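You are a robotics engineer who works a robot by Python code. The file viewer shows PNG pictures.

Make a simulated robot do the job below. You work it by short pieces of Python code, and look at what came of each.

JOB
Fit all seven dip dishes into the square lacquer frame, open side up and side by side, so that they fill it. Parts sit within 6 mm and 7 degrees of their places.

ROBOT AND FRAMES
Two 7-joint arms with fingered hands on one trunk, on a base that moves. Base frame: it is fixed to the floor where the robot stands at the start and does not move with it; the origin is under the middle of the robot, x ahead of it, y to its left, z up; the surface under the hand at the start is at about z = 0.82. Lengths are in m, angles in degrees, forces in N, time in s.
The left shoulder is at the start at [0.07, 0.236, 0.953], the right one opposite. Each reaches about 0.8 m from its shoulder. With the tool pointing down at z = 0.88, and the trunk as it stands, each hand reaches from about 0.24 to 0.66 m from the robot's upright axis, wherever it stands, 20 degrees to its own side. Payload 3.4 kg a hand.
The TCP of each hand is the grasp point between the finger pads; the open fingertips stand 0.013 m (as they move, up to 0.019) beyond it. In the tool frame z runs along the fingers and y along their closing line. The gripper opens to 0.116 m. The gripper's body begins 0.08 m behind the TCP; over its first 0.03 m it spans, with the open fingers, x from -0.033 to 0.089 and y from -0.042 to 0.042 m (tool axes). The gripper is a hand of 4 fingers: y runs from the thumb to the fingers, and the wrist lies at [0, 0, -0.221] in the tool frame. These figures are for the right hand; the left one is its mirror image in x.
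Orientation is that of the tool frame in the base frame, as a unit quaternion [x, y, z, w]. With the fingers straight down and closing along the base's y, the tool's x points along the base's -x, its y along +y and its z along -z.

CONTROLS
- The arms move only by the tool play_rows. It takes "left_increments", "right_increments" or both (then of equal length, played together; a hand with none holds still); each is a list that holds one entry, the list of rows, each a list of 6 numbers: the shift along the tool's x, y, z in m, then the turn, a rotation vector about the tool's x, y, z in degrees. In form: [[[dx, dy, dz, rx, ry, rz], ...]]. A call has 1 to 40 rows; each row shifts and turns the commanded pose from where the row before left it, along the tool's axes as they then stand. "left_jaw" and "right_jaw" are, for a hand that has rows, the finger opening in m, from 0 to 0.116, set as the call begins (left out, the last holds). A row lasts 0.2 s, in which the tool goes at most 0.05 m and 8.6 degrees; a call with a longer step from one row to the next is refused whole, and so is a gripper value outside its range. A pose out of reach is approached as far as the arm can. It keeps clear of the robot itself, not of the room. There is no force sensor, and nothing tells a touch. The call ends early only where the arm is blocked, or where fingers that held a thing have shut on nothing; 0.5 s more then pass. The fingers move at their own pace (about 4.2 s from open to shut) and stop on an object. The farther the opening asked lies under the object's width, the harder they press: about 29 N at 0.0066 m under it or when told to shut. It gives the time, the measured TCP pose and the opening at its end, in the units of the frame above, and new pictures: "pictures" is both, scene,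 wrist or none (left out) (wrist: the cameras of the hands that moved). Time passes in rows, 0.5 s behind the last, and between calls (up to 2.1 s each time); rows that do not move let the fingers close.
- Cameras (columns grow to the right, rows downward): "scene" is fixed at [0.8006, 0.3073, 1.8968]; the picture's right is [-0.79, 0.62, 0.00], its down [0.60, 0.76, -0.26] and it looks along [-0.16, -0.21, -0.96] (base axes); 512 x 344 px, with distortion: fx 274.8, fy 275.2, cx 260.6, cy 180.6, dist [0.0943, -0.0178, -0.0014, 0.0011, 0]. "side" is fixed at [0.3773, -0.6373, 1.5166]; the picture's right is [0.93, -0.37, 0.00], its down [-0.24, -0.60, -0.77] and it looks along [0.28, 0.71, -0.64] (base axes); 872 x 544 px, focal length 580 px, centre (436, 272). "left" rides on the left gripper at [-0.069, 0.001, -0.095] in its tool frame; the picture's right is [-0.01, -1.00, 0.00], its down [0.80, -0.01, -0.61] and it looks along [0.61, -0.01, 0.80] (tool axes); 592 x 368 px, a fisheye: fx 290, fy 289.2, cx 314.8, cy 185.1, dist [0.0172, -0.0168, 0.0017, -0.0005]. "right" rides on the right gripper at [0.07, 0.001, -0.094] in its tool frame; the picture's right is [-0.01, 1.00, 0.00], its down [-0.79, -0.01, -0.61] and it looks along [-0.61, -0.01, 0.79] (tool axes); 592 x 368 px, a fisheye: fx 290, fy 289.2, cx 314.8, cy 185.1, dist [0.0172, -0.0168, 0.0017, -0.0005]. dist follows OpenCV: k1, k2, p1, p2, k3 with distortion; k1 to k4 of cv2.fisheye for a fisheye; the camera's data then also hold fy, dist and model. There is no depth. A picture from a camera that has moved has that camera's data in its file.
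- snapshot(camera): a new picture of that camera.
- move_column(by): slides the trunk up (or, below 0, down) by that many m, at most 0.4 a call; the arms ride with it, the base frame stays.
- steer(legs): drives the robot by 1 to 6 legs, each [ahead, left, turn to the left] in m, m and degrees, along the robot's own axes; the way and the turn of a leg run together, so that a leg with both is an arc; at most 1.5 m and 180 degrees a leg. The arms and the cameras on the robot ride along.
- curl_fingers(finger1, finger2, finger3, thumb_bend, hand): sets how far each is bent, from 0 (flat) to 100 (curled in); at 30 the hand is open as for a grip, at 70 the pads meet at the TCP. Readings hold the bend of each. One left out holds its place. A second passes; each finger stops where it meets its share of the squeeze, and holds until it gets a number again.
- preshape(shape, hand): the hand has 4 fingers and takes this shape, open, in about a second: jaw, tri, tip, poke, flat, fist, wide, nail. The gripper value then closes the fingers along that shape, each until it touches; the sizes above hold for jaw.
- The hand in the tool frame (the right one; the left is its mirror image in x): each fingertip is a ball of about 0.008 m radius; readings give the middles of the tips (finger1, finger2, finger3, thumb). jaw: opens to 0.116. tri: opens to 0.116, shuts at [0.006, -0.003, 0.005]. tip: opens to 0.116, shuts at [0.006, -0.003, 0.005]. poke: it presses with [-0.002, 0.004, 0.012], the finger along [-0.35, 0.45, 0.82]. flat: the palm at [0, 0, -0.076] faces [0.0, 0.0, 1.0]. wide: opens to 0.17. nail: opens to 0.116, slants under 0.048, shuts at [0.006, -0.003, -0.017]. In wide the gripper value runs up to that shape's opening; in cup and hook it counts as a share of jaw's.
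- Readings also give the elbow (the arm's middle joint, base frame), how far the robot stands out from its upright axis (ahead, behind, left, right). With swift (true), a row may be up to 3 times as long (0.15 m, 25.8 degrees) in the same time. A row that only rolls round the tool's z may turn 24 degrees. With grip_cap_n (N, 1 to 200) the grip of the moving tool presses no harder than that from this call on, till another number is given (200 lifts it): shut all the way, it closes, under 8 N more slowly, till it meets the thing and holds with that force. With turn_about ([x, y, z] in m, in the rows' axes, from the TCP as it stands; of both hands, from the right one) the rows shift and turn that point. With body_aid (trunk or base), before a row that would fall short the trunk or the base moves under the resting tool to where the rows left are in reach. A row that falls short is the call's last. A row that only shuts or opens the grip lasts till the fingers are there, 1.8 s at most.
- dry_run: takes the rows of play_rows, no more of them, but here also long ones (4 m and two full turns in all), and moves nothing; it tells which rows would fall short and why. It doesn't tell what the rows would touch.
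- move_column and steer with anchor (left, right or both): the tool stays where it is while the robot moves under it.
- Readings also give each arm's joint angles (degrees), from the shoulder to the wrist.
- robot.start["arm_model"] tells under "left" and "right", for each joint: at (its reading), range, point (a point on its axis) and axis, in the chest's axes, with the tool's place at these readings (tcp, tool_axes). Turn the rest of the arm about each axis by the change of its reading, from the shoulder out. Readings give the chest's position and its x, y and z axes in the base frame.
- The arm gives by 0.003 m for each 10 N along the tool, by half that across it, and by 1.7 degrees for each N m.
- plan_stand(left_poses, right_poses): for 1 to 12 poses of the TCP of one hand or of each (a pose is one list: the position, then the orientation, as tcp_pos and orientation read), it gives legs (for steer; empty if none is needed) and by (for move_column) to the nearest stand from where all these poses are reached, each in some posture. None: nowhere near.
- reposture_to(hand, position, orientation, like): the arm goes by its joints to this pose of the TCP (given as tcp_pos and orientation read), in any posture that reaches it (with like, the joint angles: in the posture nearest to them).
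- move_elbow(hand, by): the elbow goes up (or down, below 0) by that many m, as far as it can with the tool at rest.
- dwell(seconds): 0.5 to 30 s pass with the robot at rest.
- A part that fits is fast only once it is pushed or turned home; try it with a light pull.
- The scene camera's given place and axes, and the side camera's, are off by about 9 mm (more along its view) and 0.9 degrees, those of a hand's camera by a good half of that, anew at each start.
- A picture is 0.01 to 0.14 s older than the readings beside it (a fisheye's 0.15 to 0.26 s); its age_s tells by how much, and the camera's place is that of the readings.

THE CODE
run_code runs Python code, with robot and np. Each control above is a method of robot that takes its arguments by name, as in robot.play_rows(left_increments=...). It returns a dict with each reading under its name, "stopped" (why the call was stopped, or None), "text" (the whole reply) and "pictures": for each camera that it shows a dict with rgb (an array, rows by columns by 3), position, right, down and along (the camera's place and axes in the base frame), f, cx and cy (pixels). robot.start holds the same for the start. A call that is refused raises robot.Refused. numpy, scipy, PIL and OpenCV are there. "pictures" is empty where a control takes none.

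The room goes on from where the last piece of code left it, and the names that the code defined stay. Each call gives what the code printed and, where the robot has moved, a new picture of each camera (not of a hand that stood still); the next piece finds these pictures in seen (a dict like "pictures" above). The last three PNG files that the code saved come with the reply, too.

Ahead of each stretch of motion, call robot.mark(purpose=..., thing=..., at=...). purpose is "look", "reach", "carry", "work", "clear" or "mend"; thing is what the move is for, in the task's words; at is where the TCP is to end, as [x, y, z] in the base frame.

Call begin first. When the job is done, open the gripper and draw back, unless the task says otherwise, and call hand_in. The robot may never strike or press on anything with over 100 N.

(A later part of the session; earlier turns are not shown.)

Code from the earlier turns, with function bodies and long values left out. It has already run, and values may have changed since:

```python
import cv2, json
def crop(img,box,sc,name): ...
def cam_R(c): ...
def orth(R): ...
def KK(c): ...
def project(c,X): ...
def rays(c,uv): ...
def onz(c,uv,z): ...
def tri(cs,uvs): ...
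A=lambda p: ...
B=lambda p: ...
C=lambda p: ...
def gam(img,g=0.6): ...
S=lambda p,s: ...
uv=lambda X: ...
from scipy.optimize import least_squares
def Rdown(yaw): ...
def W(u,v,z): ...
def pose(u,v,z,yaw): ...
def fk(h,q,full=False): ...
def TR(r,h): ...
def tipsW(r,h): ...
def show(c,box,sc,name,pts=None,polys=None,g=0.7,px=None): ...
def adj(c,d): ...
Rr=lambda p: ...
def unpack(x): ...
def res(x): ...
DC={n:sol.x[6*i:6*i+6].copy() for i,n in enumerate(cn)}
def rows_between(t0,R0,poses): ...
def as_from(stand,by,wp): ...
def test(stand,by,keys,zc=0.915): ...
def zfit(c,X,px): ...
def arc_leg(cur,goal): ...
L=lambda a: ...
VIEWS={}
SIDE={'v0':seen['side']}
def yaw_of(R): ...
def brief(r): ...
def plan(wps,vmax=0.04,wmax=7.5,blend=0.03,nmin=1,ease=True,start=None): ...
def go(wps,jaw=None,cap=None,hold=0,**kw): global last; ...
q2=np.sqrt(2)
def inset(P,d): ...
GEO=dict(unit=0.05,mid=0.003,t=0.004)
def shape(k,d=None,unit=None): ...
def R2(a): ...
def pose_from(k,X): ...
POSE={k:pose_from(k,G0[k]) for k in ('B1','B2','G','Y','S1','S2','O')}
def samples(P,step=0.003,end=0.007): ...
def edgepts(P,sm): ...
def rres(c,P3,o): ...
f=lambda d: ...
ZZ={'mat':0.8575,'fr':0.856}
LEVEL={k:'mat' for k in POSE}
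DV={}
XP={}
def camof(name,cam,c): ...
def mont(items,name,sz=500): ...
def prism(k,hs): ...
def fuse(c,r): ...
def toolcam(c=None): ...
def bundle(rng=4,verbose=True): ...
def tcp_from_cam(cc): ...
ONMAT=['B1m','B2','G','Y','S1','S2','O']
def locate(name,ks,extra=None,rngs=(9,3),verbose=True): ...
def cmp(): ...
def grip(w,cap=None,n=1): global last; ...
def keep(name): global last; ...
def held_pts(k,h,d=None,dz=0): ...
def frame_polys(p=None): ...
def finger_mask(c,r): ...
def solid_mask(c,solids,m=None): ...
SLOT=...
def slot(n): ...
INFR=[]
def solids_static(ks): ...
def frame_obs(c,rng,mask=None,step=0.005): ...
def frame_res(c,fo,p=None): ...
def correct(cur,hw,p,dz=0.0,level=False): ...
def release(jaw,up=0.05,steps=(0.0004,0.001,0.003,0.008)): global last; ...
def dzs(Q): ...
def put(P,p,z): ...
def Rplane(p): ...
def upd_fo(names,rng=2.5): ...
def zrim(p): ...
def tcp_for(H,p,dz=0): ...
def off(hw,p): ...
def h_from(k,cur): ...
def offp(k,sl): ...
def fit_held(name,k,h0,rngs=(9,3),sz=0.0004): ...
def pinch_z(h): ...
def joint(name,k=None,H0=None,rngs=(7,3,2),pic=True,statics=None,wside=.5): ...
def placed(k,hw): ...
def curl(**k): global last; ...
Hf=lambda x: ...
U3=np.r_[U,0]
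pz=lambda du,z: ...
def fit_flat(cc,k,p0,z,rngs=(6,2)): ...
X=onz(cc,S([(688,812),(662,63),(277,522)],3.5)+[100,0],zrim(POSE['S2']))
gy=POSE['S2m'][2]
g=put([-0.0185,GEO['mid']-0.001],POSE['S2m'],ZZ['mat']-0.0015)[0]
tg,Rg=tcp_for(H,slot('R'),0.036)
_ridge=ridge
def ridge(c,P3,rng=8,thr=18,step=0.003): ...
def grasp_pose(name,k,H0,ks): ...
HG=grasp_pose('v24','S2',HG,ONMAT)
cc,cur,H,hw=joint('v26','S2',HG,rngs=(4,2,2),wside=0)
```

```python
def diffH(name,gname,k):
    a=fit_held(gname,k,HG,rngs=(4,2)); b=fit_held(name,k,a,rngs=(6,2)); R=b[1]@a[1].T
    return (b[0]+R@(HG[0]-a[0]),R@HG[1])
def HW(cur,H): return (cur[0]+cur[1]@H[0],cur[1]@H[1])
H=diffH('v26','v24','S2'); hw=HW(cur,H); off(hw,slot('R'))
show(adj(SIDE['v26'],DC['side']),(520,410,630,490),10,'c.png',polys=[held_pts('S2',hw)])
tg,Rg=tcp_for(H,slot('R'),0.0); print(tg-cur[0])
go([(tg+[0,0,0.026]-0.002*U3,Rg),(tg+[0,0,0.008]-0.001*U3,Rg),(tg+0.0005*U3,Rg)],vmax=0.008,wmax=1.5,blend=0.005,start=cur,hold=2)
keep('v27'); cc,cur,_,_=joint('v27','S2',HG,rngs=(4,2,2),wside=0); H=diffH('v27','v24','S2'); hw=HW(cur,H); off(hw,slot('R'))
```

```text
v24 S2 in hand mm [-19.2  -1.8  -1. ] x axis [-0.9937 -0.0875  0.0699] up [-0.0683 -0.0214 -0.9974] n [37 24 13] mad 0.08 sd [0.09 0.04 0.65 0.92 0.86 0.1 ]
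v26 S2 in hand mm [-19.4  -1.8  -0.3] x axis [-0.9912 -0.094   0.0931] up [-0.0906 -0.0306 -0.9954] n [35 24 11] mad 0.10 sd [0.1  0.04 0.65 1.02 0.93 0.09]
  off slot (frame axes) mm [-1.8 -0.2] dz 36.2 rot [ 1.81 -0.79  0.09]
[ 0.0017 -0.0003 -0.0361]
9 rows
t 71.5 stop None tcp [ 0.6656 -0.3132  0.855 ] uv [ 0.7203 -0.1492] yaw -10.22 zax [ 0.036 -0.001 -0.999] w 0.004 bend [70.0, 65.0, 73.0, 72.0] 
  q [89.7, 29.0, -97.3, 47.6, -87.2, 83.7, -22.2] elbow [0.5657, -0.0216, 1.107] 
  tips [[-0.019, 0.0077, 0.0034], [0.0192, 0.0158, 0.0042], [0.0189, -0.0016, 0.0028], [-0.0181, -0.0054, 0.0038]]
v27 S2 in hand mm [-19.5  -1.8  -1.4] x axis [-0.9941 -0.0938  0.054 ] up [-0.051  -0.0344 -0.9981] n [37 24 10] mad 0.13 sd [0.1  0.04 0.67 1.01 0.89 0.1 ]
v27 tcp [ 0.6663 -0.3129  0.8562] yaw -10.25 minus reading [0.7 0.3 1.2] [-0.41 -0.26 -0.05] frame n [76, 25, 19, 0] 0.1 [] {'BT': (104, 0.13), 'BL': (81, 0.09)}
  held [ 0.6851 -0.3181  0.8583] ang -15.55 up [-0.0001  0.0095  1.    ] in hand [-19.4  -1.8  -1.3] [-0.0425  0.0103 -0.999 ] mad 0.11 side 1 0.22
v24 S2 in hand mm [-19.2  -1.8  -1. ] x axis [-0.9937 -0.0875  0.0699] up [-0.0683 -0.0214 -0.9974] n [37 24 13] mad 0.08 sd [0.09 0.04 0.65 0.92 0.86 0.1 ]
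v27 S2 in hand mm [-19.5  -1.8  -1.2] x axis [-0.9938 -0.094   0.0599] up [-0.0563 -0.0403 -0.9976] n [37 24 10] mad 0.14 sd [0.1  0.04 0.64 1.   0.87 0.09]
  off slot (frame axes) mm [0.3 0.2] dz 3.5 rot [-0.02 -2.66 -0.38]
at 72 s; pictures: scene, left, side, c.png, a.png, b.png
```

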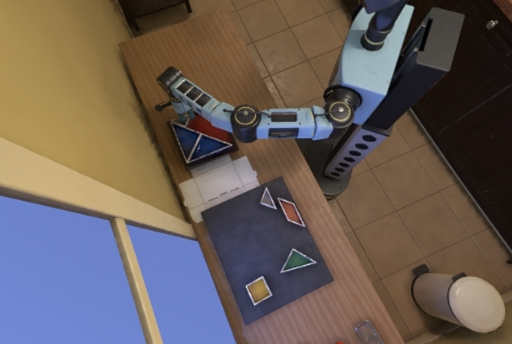

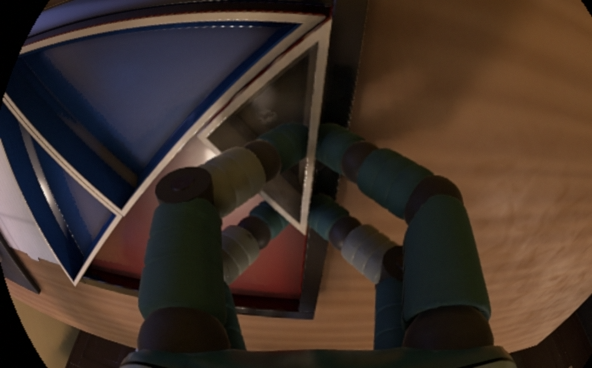

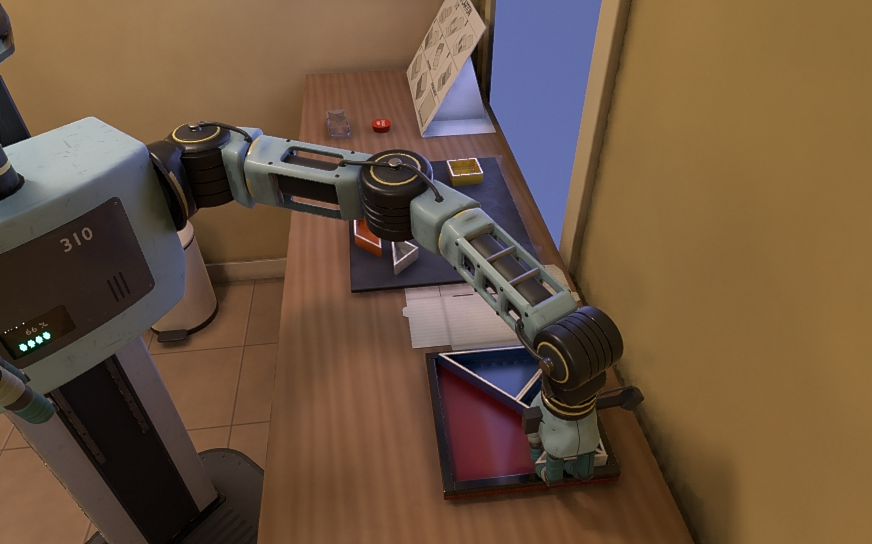

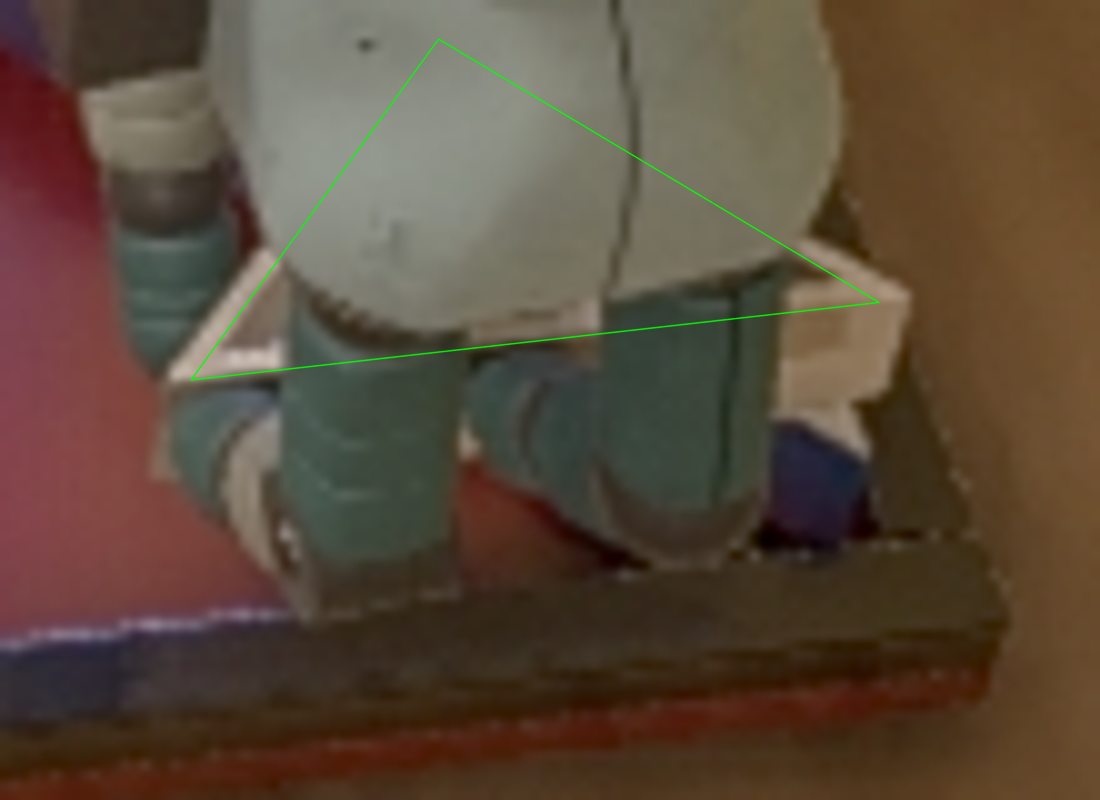

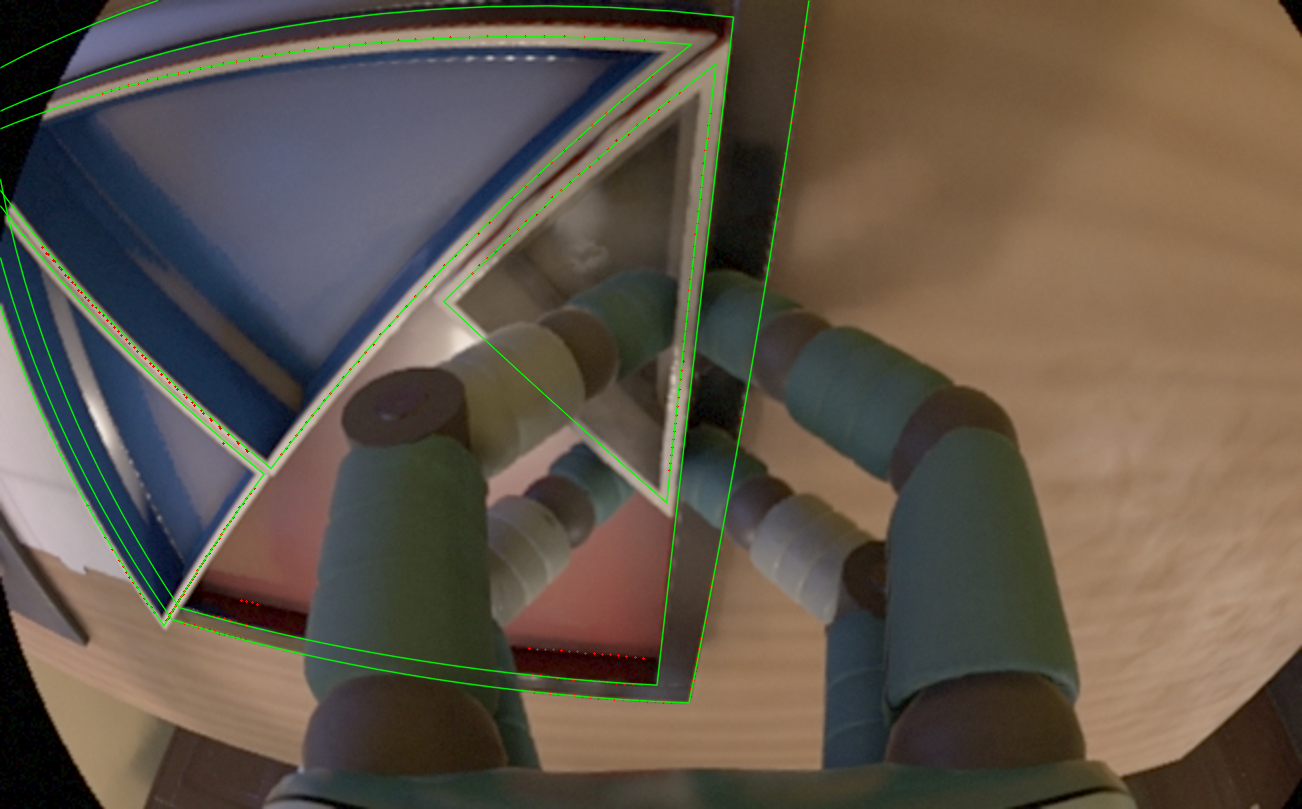

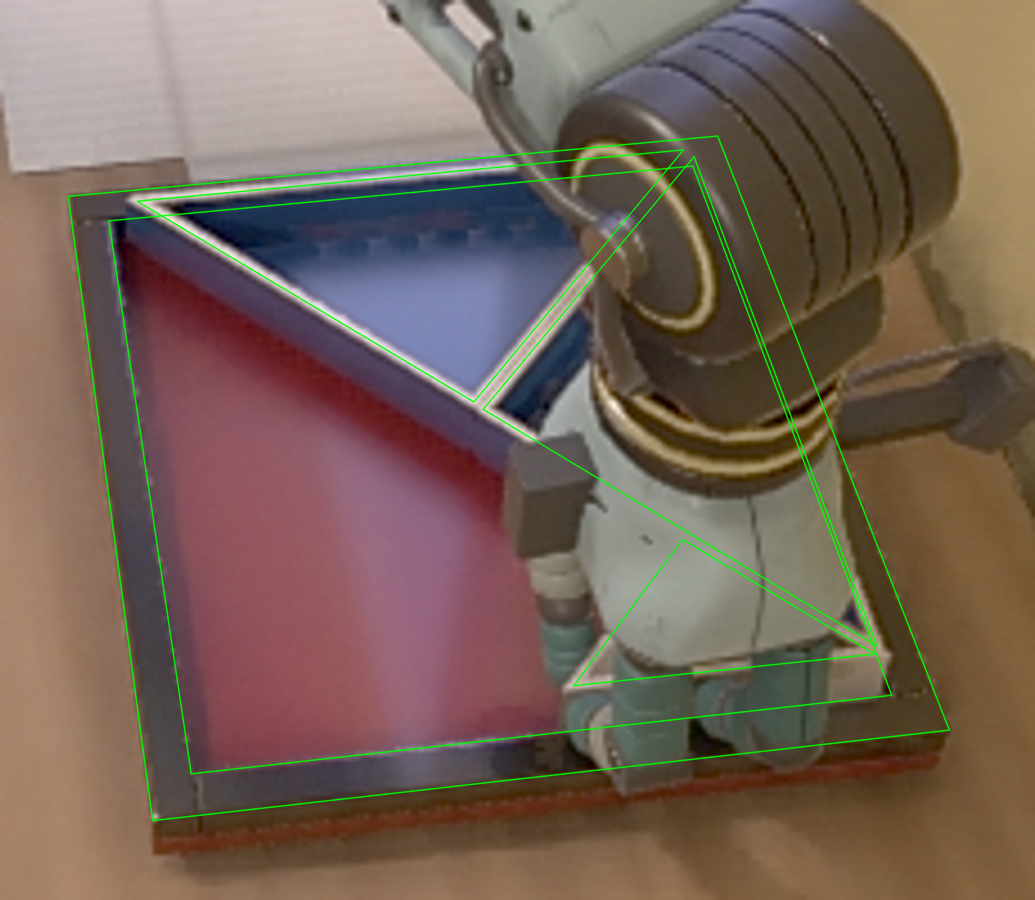

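```python
robot.mark(purpose='clear',thing='first small white dip dish',at=L(cur[0]+[0,0,0.055]))
release(0.024,0.055,steps=(0.0003,0.0003,0.0003,0.001,0.003,0.008))
placed('SR',hw)
keep('v28'); cc,cur,_,_=joint('v28',rngs=(4,2),pic=False,statics=['BT','BL'])
def refit_frame(names,rng=3):
    """frame pose, lean and the dishes in it, from the given hand views and their side pictures"""
    vs=[(n,'left',fuse(*VIEWS[n])) for n in names if n in VIEWS and n in DV]+[(n,'side',SIDE[n]) for n in names if n in SIDE]
    lv=[v[0] for v in vs if v[1]=='left']; f0=XP['fr'].copy(); s0=XP['sf'].copy(); dzr=ZZ['fr']-f0[3]; p0={k:POSE[k].copy() for k in INFR}
    def setx(x):
        XP['fr']=np.r_[x[:4],f0[4:]]; ZZ['fr']=x[3]+dzr; XP['sf']=x[4:6].copy(); i=6
        for k in INFR: POSE[k]=x[i:i+3].copy(); i+=3
        for n in lv: DV[n]=x[i:i+6].copy(); i+=6
    x=np.concatenate([f0[:4],s0]+[POSE[k] for k in INFR]+[DV[n] for n in lv])
    for rg in (rng,2,1.5):
        ob=[]
        for v in vs:
            c=camof(*v); m=finger_mask(*VIEWS[v[0]]) if v[1]=='left' else np.zeros(c['rgb'].shape[:2],np.uint8)
            os_={k:ridge(c,put(shape(k),POSE[k],ZZ['fr']),rg if v[1]=='left' else rg*.4) for k in INFR}
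            os_={k:o[m[o[:,3].astype(int).clip(0,m.shape[0]-1),o[:,2].astype(int).clip(0,m.shape[1]-1)]==0] for k,o in os_.items()}
            ob.append((os_,frame_obs(c,rg if v[1]=='left' else 1.5,solid_mask(c,solids_static(INFR),m),.003)))
        def f(x):
            setx(x); r=[(x[:2]-f0[:2])/.001,[(x[2]-f0[2])/.3,(x[3]-f0[3])/.0003],(x[4:6]-s0)/.005]+[(POSE[k]-p0[k])/[.004,.004,3] for k in INFR]
            for v,(os_,fo) in zip(vs,ob):
                c=camof(*v); r+=[frame_res(c,fo)/.6]+[rres(c,put(shape(k),POSE[k],ZZ['fr']),o)/.4 for k,o in os_.items() if len(o)]
            for n in lv: r+=[DV[n][:3]/.001,DV[n][3:]/np.radians(.2)]
            return np.concatenate(r)
        x=least_squares(f,x,loss='soft_l1',f_scale=1,x_scale='jac',max_nfev=30).x; setx(x)
    print('frame',XP['fr'],XP['sf'],[{k:len(o) for k,o in os_.items()} for os_,_ in ob]); report()
SL={'BT':'T','BL':'L','SR':'R','YY':'Y','SC':'C','OO':'O','GG':'G'}
def report():
    f=XP['fr']
    for k in INFR:
        a=SLOT[SL[k]]; c=shape(k).mean(0); d=R2(-f[2])@(POSE[k][:2]+R2(POSE[k][2])@c-f[:2])-(np.array(a[:2])*GEO['unit']+R2(a[2])@c)
        print(' ',k,'centre off ideal place mm',(d*1e3).round(1),'deg %.2f'%((POSE[k][2]-f[2]-a[2]+180)%360-180))
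refit_frame(['v28'],5); cc,cur,_,_=joint('v28',rngs=(3,2))
```

```text
t 74.5 stop None tcp [ 0.6662 -0.3137  0.9084] uv [ 0.721  -0.1495] yaw -10.45 zax [ 0.042 -0.002 -0.999] w 0.0248 bend [62.0, 62.0, 62.0, 61.0] 
  q [94.8, 29.6, -96.2, 49.0, -86.7, 89.3, -21.7] elbow [0.5687, -0.019, 1.127] 
  tips [[-0.0191, 0.0201, 0.0053], [0.0188, 0.0203, 0.004], [0.0189, -0.0198, 0.0037], [-0.0185, -0.0197, 0.0039]]
v28 tcp [ 0.6648 -0.3137  0.9058] yaw -10.49 minus reading [-1.4  0.  -2.6] [-0.3  -0.02 -0.15] frame n [100, 16, 10, 0] 0.17 [] {'BT': (135, 0.1), 'BL': (119, 0.21)}
frame [  0.6629  -0.2074 -14.5396   0.8416   0.1012   0.1136] [-0.0059  0.0298] [{'BT': 135, 'BL': 118, 'SR': 46}, {'BT': 28, 'BL': 104, 'SR': 19}]
  BT centre off ideal place mm [-1.  -0.7] deg 0.05
  BL centre off ideal place mm [ 2.9 -4. ] deg 0.57
  SR centre off ideal place mm [ 0.3 -1. ] deg -0.20
v28 tcp [ 0.6662 -0.3129  0.9067] yaw -9.57 minus reading [-0.   0.8 -1.7] [-0.22 -0.59  0.57] frame n [95, 15, 10, 0] 0.27 [] {'BT': (135, 0.06), 'BL': (118, 0.28), 'SR': (46, 0.13)}
at 74 s; pictures: scene, left, side, a.png, b.png
```

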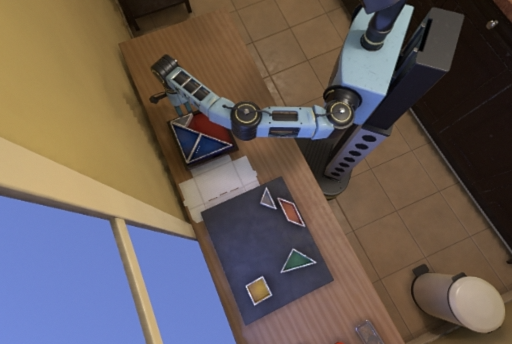

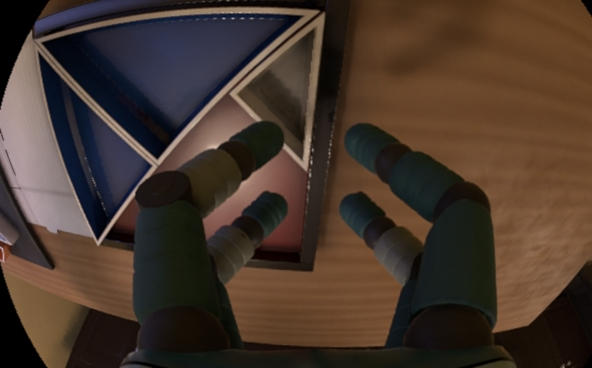

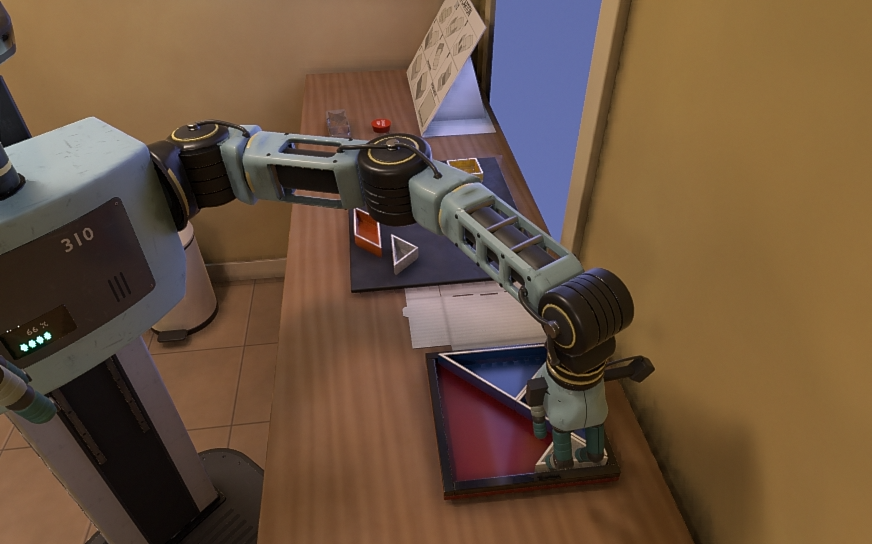

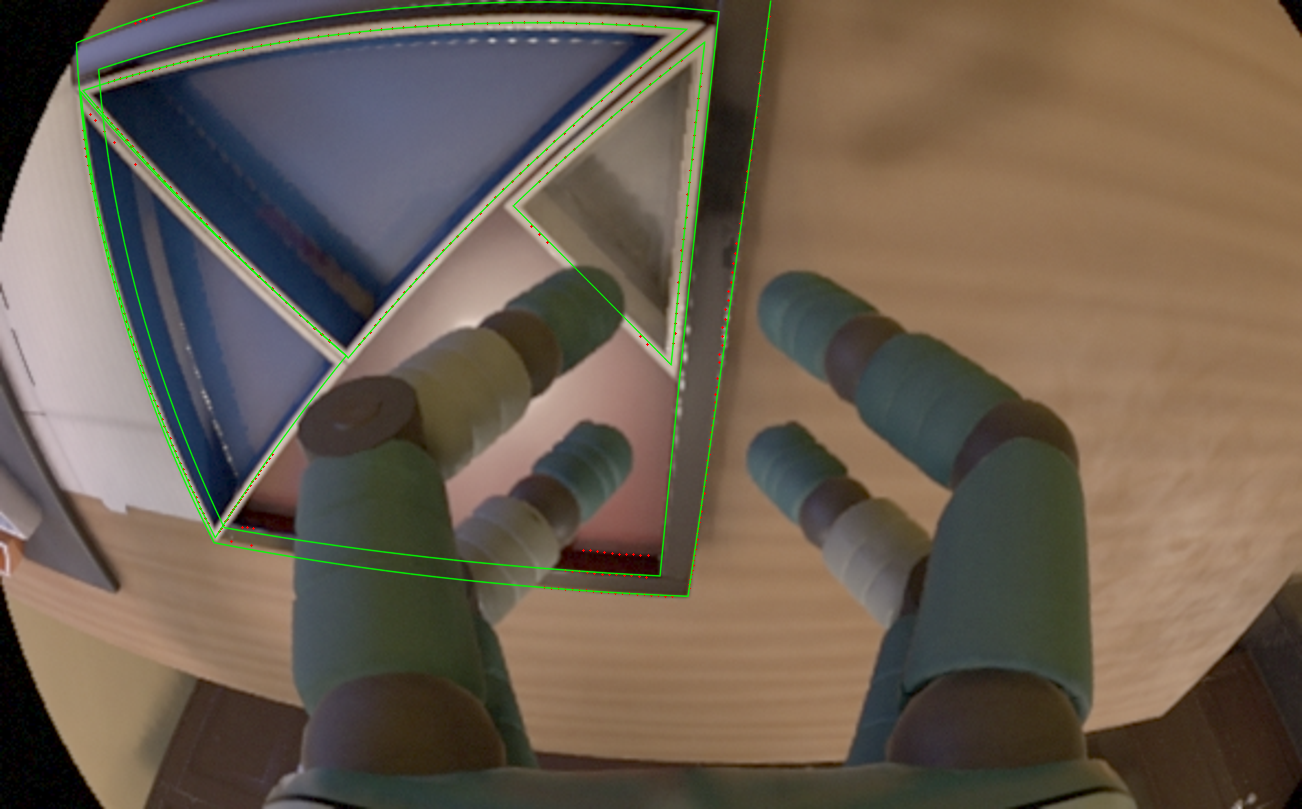

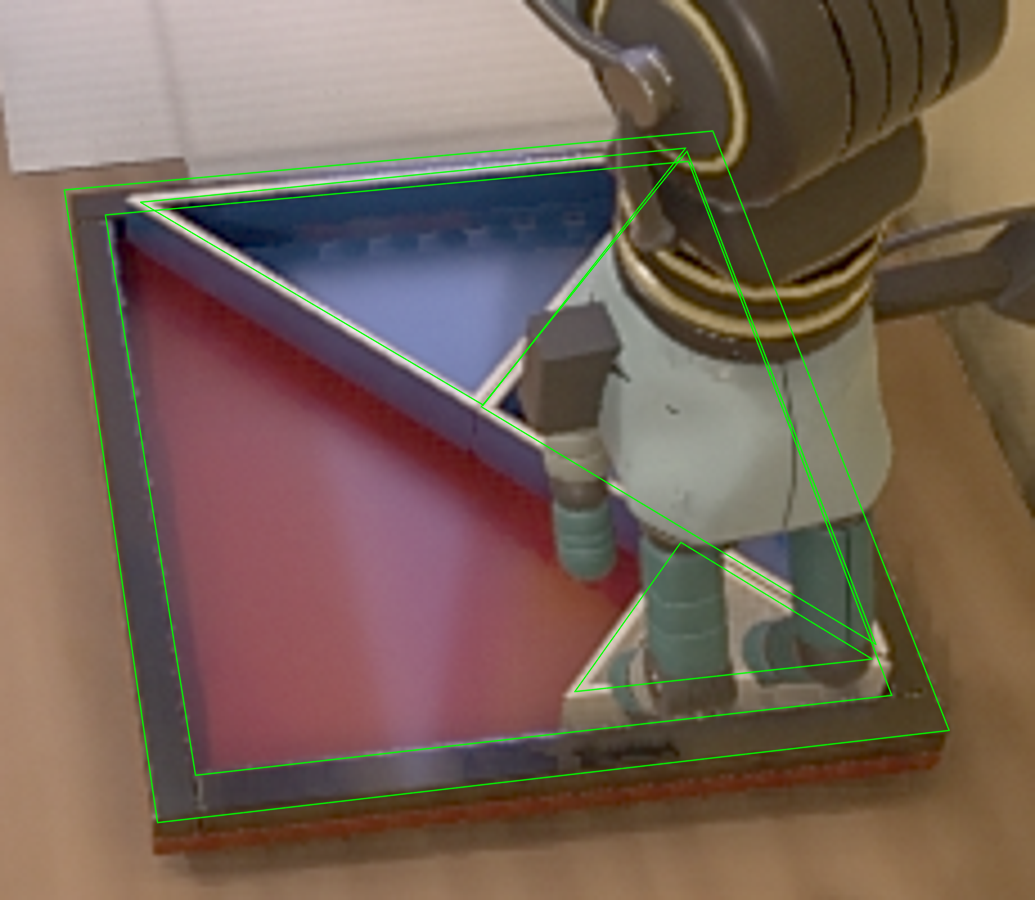

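```python
XP['fr']=np.array([0.66292,-0.20774,-15.19454,0.84096,0.10117,0.11365]); XP['sf']=np.array([0.002,0.011]); ZZ['fr']=0.85647
POSE['BL']=np.array([0.68948,-0.11343,164.86587]); POSE['BT']=np.array([0.75824,-0.23492,74.62685]); POSE['SR']=slot('R')
_ridge2=ridge
def ridge(c,P3,rng=8,thr=18,step=0.003):
    o=_ridge2(c,P3,rng,thr,step)
    if len(o) and P3[:,2].mean()>0.5 and P3[:,1].mean()<-0.02:
        oth=[put(shape(k),POSE[k],ZZ['fr']) for k in INFR]; oth=[P for P in oth if np.linalg.norm(P.mean(0)-P3.mean(0))>0.02]
        if oth:
            Q=project(c,np.concatenate([edgepts(P,samples(P,.0005,0))[0] for P in oth])); p=project(c,edgepts(P3,o[:,:2])[0])
            d=np.sqrt(((p[:,None]-Q[None])**2).sum(2)).min(1); o=o[(np.linalg.norm(o[:,2:4]-p,axis=1)<0.35*d)&(d>np.maximum(o[:,7]+1.5,4))]
    return o
SLOT['Y']=(-.5,-.5,-135,.8,-.9)
cy=put([0,q2/2*GEO['unit']],POSE['Y'],0)[0,:2]; a=POSE['Y'][2]-90
POSE['Y']=np.r_[cy-R2(a)@[0,q2/2*GEO['unit']],a]
gy=a+180; g=put([0,GEO['mid']],POSE['Y'],ZZ['mat']-0.004)[0]; print(g,uv(g),gy)
robot.mark(purpose='reach',thing='yellow square dip dish',at=L(g))
go([(W(0.70,0.2,0.915),Rdown(35)),(g+[0,0,0.042],Rdown(gy))],jaw=0.02,vmax=0.045,blend=0.1,hold=1)
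keep('v29'); cc,cur=locate('v29',ONMAT)
show(cc,(0,0,592,368),2.2,'a.png',polys=[put(shape(k),POSE[k],ZZ[LEVEL[k]]) for k in ONMAT])
SIDE['s29']=robot.snapshot(camera='side')['pictures']['side']; SIDE.pop('v28'); DV['v28']=np.zeros(6)
refit_frame(['v28','s29'],4)
def showfr(n,name,cam='side'):
    pl=frame_polys()[:2]+[put(shape(k),POSE[k],ZZ['fr']) for k in INFR]
    if cam=='side': show(adj(SIDE[n],DC['side']),(410,325,630,505),5,name,polys=pl)
    else: show(camof(n,'left',fuse(*VIEWS[n])),(0,0,592,368),2.2,name,polys=pl)
showfr('s29','b.png')
```

```text
[0.8243 0.4034 0.8527] [[0.7073 0.5846]] 78.43704512855535
20 rows
t 79.5 stop None tcp [0.8216 0.4059 0.8921] uv [0.7041 0.5865] yaw 78.39 zax [-0.007 -0.004 -1.   ] w 0.0195 bend [63.0, 64.0, 63.0, 64.0] 
  q [98.9, 116.0, -89.7, 52.1, -97.9, 94.4, -16.2] elbow [0.5191, 0.3516, 1.0973] 
  tips [[-0.0196, 0.0179, 0.0043], [0.0197, 0.0182, 0.005], [0.019, -0.018, 0.005], [-0.0177, -0.018, 0.0052]]
v29 seen tcp [0.8207 0.4066 0.8925] yaw 78.51 zax [-0.007  -0.0025 -1.    ] minus reading mm [-0.9  0.7  0.4] {'G': (63, 0.08), 'Y': (58, 0.07), 'O': (43, 0.06)}
frame [  0.6634  -0.2077 -15.1718   0.8406   0.1012   0.1137] [-0.001   0.0113] [{'BT': 113, 'BL': 121, 'SR': 46}, {'BT': 79, 'BL': 98, 'SR': 41}]
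  BT centre off ideal place mm [-0.1 -1.1] deg -0.05
  BL centre off ideal place mm [ 0.6 -1.7] deg 0.00
  SR centre off ideal place mm [ 1.1 -1.3] deg -0.36
at 80 s; pictures: scene, left, side, a.png, b.png
```

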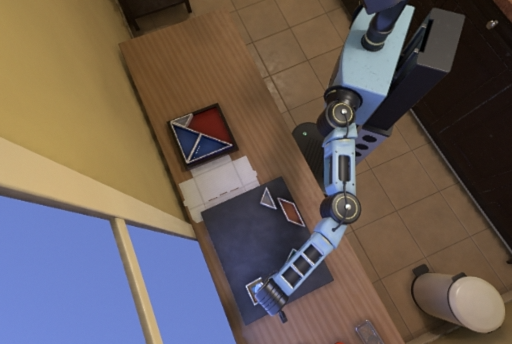

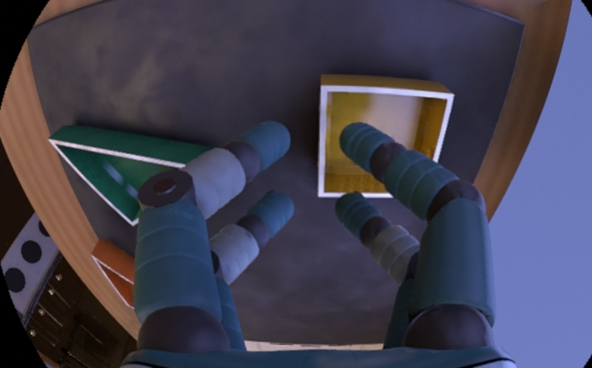

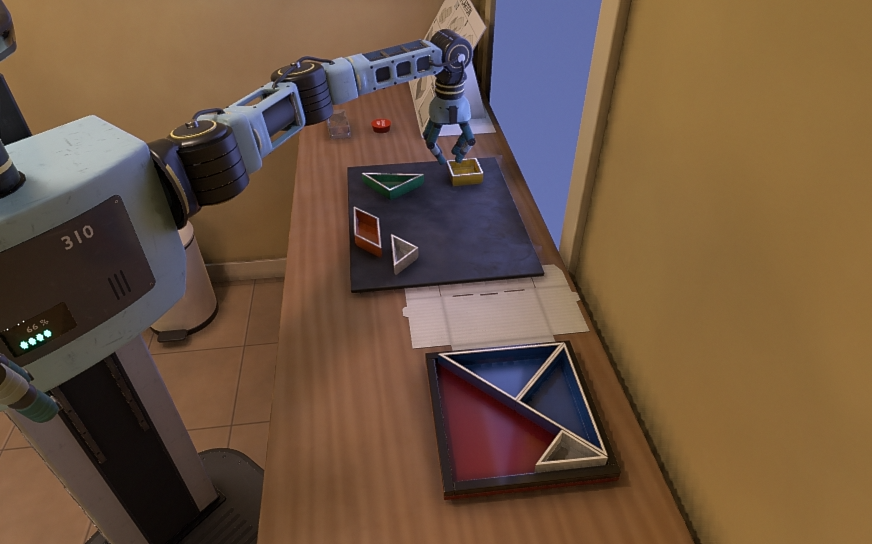

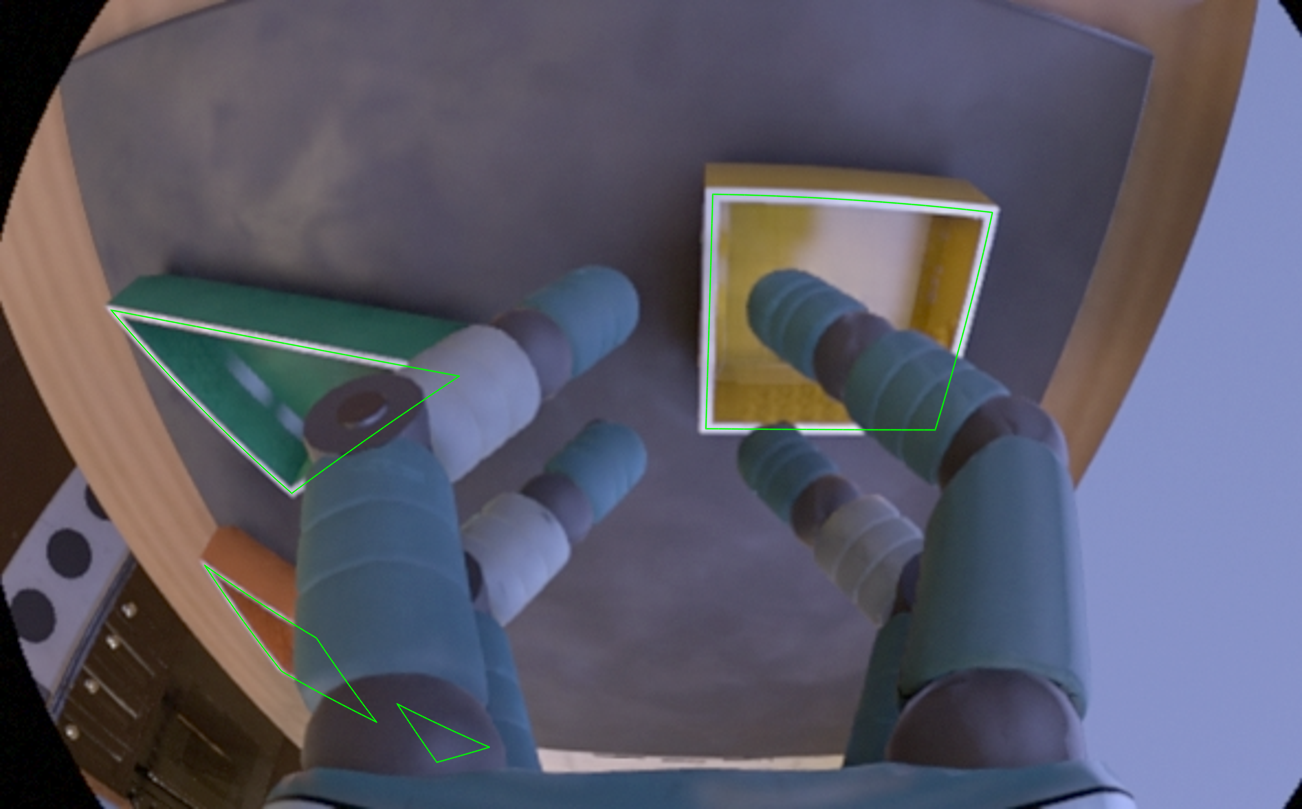

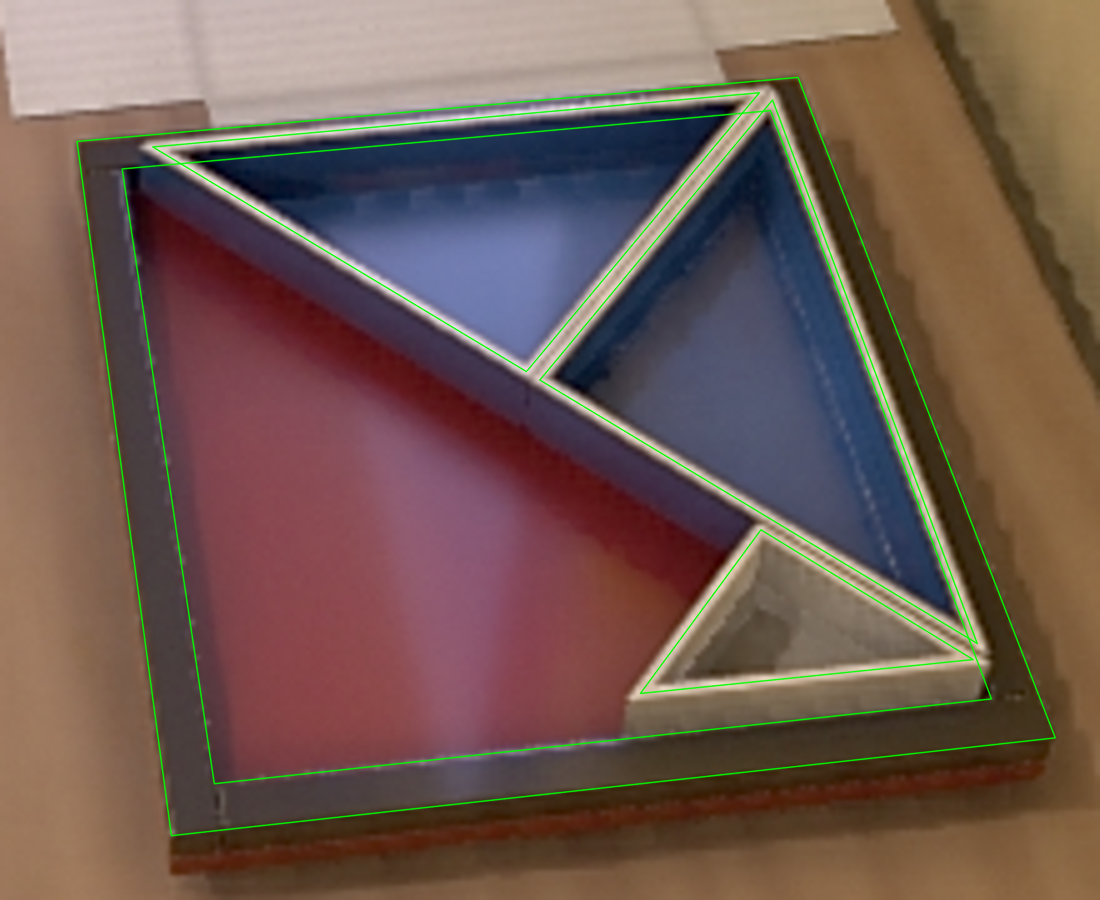

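```python
keep('v29'); cc,cur=locate('v29',ONMAT); POSE['Y']=fit_flat(cc,'Y',POSE['Y'],ZZ['mat'])
gy=POSE['Y'][2]+180; g=put([0,GEO['mid']],POSE['Y'],ZZ['mat']-0.003)[0]
go([(g+[0,0,0.022],Rdown(gy)),(g,Rdown(gy))],vmax=0.012,blend=0.008,start=cur)
keep('v30'); cc,cur=locate('v30',ONMAT); print(cur[0]-g); assert np.abs(cur[0]-g).max()<0.0035
grip(0.0,n=2)
ONMAT.remove('Y'); keep('v31'); cc,cur=locate('v31',ONMAT); print(cur[0]-g)
HG=h_from('Y',cur); H=fit_held('v31','Y',HG,sz=.001); HG=grasp_pose('v31','Y',H,ONMAT); print(HG)
tg,Rg=tcp_for(HG,slot('Y'))
robot.mark(purpose='carry',thing='yellow square dip dish',at=L(tg))
go([(cur[0]+[0,0,0.052],Rdown(gy))],vmax=0.015,start=cur)
keep('v32'); H=diffH('v32','v31','Y'); print(H)
show(toolcam(VIEWS['v32'][0]),(0,0,592,368),2.2,'c.png',polys=[held_pts('Y',H)])
```

```text
v29 seen tcp [0.8207 0.4066 0.8925] yaw 78.51 zax [-0.0071 -0.0024 -1.    ] minus reading mm [-0.9  0.7  0.4] {'G': (63, 0.07), 'Y': (58, 0.07), 'O': (43, 0.06)}
Y [   0.8216    0.4039 -101.6031] [26 14 17 26] 0.07131706772189879
6 rows
t 81.2 stop None tcp [0.8242 0.4014 0.8558] uv [0.7077 0.5827] yaw 78.55 zax [-0.001  0.002 -1.   ] w 0.0195 bend [63.0, 64.0, 63.0, 64.0] 
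  q [105.0, 115.9, -98.8, 51.7, -98.2, 89.6, -15.7] elbow [0.5223, 0.3485, 1.0873] 
  tips [[-0.0196, 0.0179, 0.0043], [0.0197, 0.0182, 0.005], [0.019, -0.018, 0.005], [-0.0177, -0.018, 0.0052]]
v30 seen tcp [0.8247 0.4021 0.8557] yaw 78.49 zax [-0.0036  0.0067 -1.    ] minus reading mm [ 0.5  0.7 -0.1] {'G': (74, 0.05), 'Y': (53, 0.09), 'O': (62, 0.08)}
[ 0.0004 -0.0013  0.002 ]
t 82.8 stop None tcp [0.8242 0.401  0.8555] uv [0.7078 0.5823] yaw 78.55 zax [-0.003  0.003 -1.   ] w 0.0001 bend [70.0, 70.0, 71.0, 71.0] 
  q [105.0, 115.9, -98.9, 51.7, -98.2, 89.7, -15.6] elbow [0.5223, 0.3485, 1.0873] 
  tips [[-0.0189, 0.0094, 0.0041], [0.0189, 0.0063, 0.004], [0.0194, -0.0058, 0.0035], [-0.0174, -0.0059, 0.0041]]
v31 seen tcp [0.825  0.4019 0.8556] yaw 78.49 zax [-0.0017  0.0061 -1.    ] minus reading mm [0.8 0.9 0.1] {'G': (85, 0.04), 'O': (62, 0.07)}
[ 0.0007 -0.0015  0.0018]
v31 Y in hand mm [-1.6  3.9 -2.1] x axis [ 0.9999 -0.0154 -0.0044] up [-0.0045 -0.0065 -1.    ] n [26  8 13 26] mad 0.08 sd [0.15 0.03 0.33 0.32 0.21 0.11]
Y [   0.8214    0.4038 -100.6173] [26  7 13 26] 0.19146069648651912
(array([-0.0012,  0.0039, -0.0012]), array([[ 0.9998, -0.0155, -0.011 ],
       [-0.0155, -0.9999,  0.0003],
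       [-0.011 , -0.0001, -0.9999]]))
6 rows
t 84.4 stop None tcp [0.8242 0.4014 0.9055] uv [0.7077 0.5827] yaw 78.72 zax [ 0.001 -0.002 -1.   ] w 0.0001 bend [70.0, 70.0, 71.0, 71.0] 
  q [99.0, 115.2, -86.9, 52.1, -99.9, 96.3, -15.8] elbow [0.5234, 0.353, 1.0988] 
  tips [[-0.0189, 0.0094, 0.0041], [0.0189, 0.0063, 0.004], [0.0194, -0.0058, 0.0035], [-0.0174, -0.0059, 0.0041]]
v31 Y in hand mm [-1.4  3.9 -1.8] x axis [ 0.9998 -0.0164 -0.0077] up [-0.0077 -0.0014 -1.    ] n [26  7 13 26] mad 0.09 sd [0.13 0.03 0.29 0.28 0.2  0.11]
v32 Y in hand mm [-1.4  3.8 -1.8] x axis [ 0.9998 -0.0169 -0.0083] up [-0.0085 -0.0136 -0.9999] n [26  6 14 26] mad 0.07 sd [0.13 0.03 0.3  0.28 0.2  0.11]
(array([-0.0011,  0.0038, -0.0011]), array([[ 0.9998, -0.0159, -0.0118],
       [-0.016 , -0.9998, -0.0119],
       [-0.0116,  0.0121, -0.9999]]))
at 84 s; pictures: scene, left, side, c.png
```

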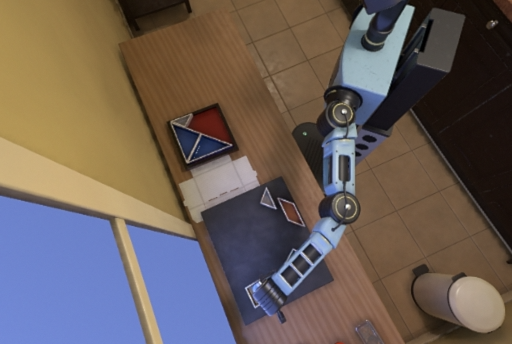

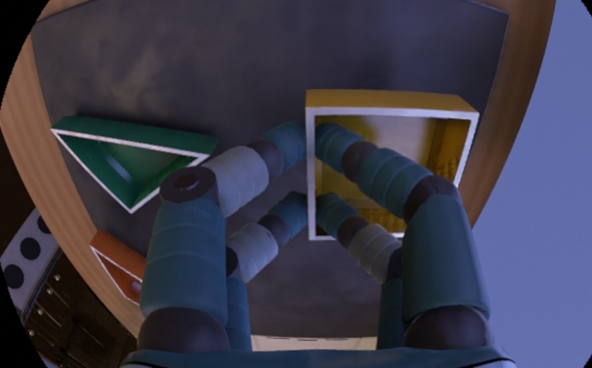

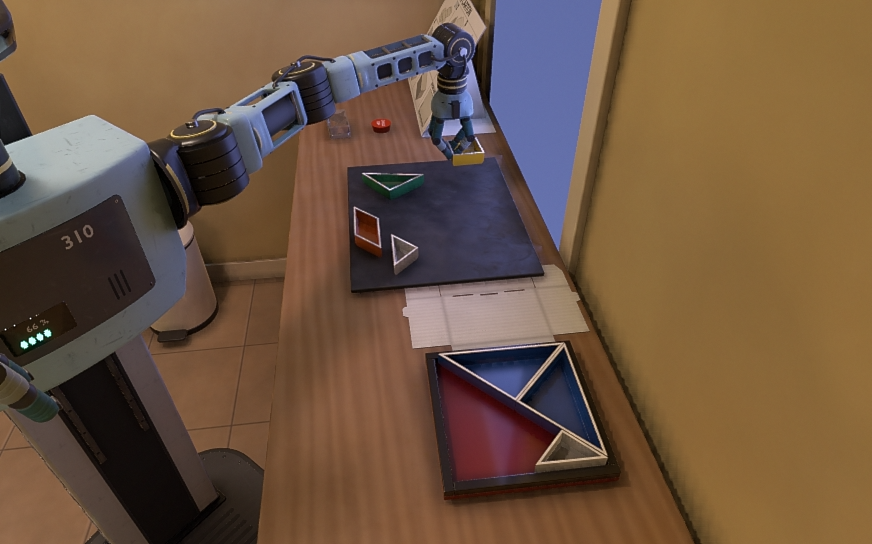

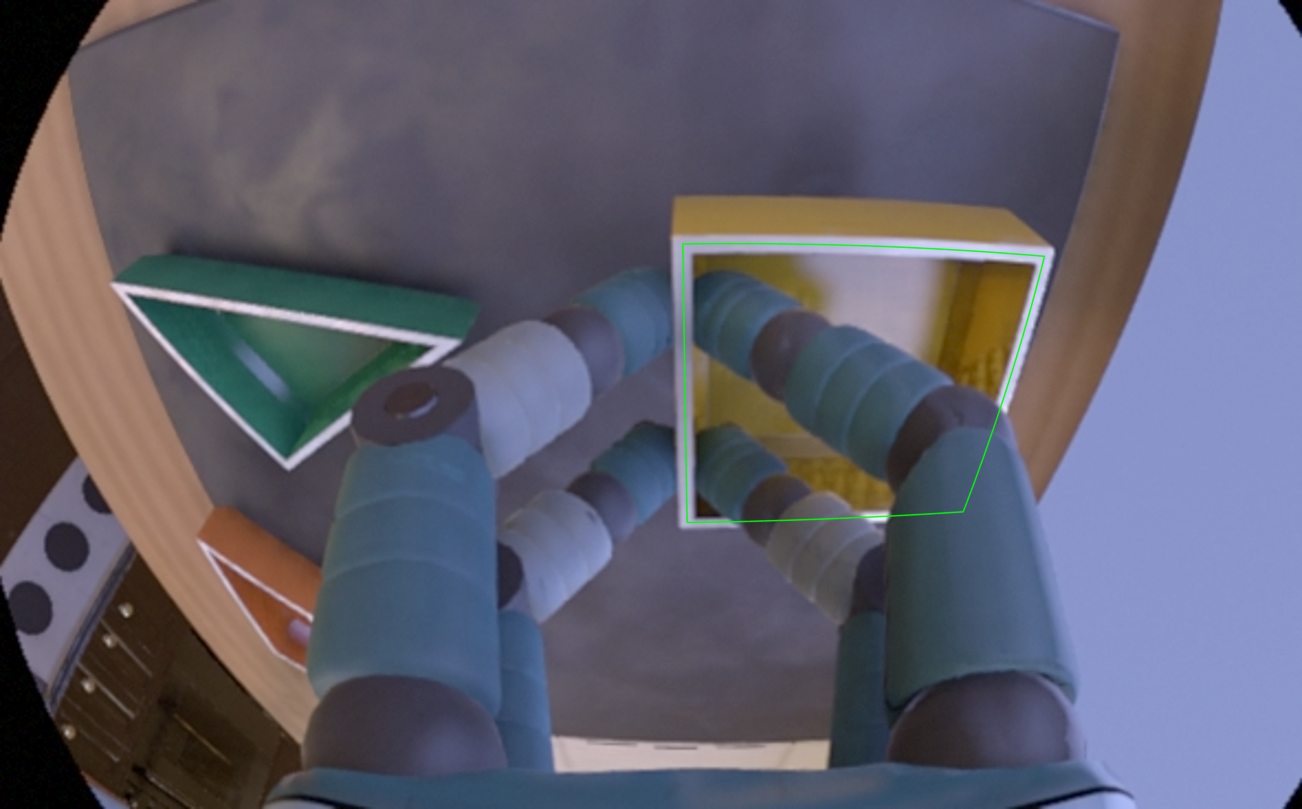

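```python
SLOT['Y']=(-.5,-.5,-135,1.2,-.9)
tg,Rg=tcp_for(H,slot('Y'),0.034)
go([(W(0.67,0.06,0.908),Rdown(38)),(tg-0.002*U3,Rg)],vmax=0.04,blend=0.08,hold=1)
keep('v33'); cc,cur,_,_=joint('v33','Y',H,rngs=(5,2,2),wside=0); H=diffH('v33','v31','Y'); hw=HW(cur,H); off(hw,slot('Y'))
```

```text
20 rows
t 88.7 stop None tcp [ 0.6319 -0.2296  0.891 ] uv [ 0.668  -0.0757] yaw 28.71 zax [ 0.019  0.007 -1.   ] w 0.0001 bend [70.0, 71.0, 71.0, 71.0] 
  q [96.3, 51.2, -98.5, 84.8, -87.0, 87.2, 31.5] elbow [0.6104, 0.0746, 1.1283] 
  tips [[-0.0193, 0.0068, 0.0038], [0.0189, 0.0063, 0.004], [0.0194, -0.0058, 0.0035], [-0.0174, -0.0059, 0.0041]]
v33 Y in hand mm [-1.4  3.6 -2.1] x axis [ 0.9999 -0.0104 -0.0077] up [-0.008  -0.0297 -0.9995] n [26  8 14 26] mad 0.08 sd [0.14 0.03 0.3  0.28 0.21 0.11]
v33 tcp [ 0.631  -0.2279  0.8908] yaw 29.10 minus reading [-0.9  1.7 -0.2] [0.01 0.   0.3 ] frame n [86, 32, 11, 0] 0.19 [] {'BT': (66, 0.07), 'BL': (66, 0.19), 'SR': (34, 0.04)}
  held [ 0.6305 -0.2241  0.8922] ang -150.33 up [-0.0119 -0.0343  0.9993] in hand [-1.4  3.6 -1.4] [ 0.0072 -0.0243 -0.9997] mad 0.06 side 21 0.16
v31 Y in hand mm [-1.4  3.9 -1.8] x axis [ 0.9998 -0.0164 -0.0077] up [-0.0077 -0.0014 -1.    ] n [26  7 13 26] mad 0.09 sd [0.13 0.03 0.29 0.28 0.2  0.11]
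v33 Y in hand mm [-1.4  3.6 -2.1] x axis [ 0.9999 -0.0105 -0.0075] up [-0.0078 -0.0296 -0.9995] n [26  8 14 26] mad 0.08 sd [0.14 0.03 0.3  0.28 0.21 0.11]
  off slot (frame axes) mm [-3.9  1.2] dz 36.3 rot [ 1.    0.28 -0.17]
at 89 s; pictures: scene, left, side, a.png, b.png
```

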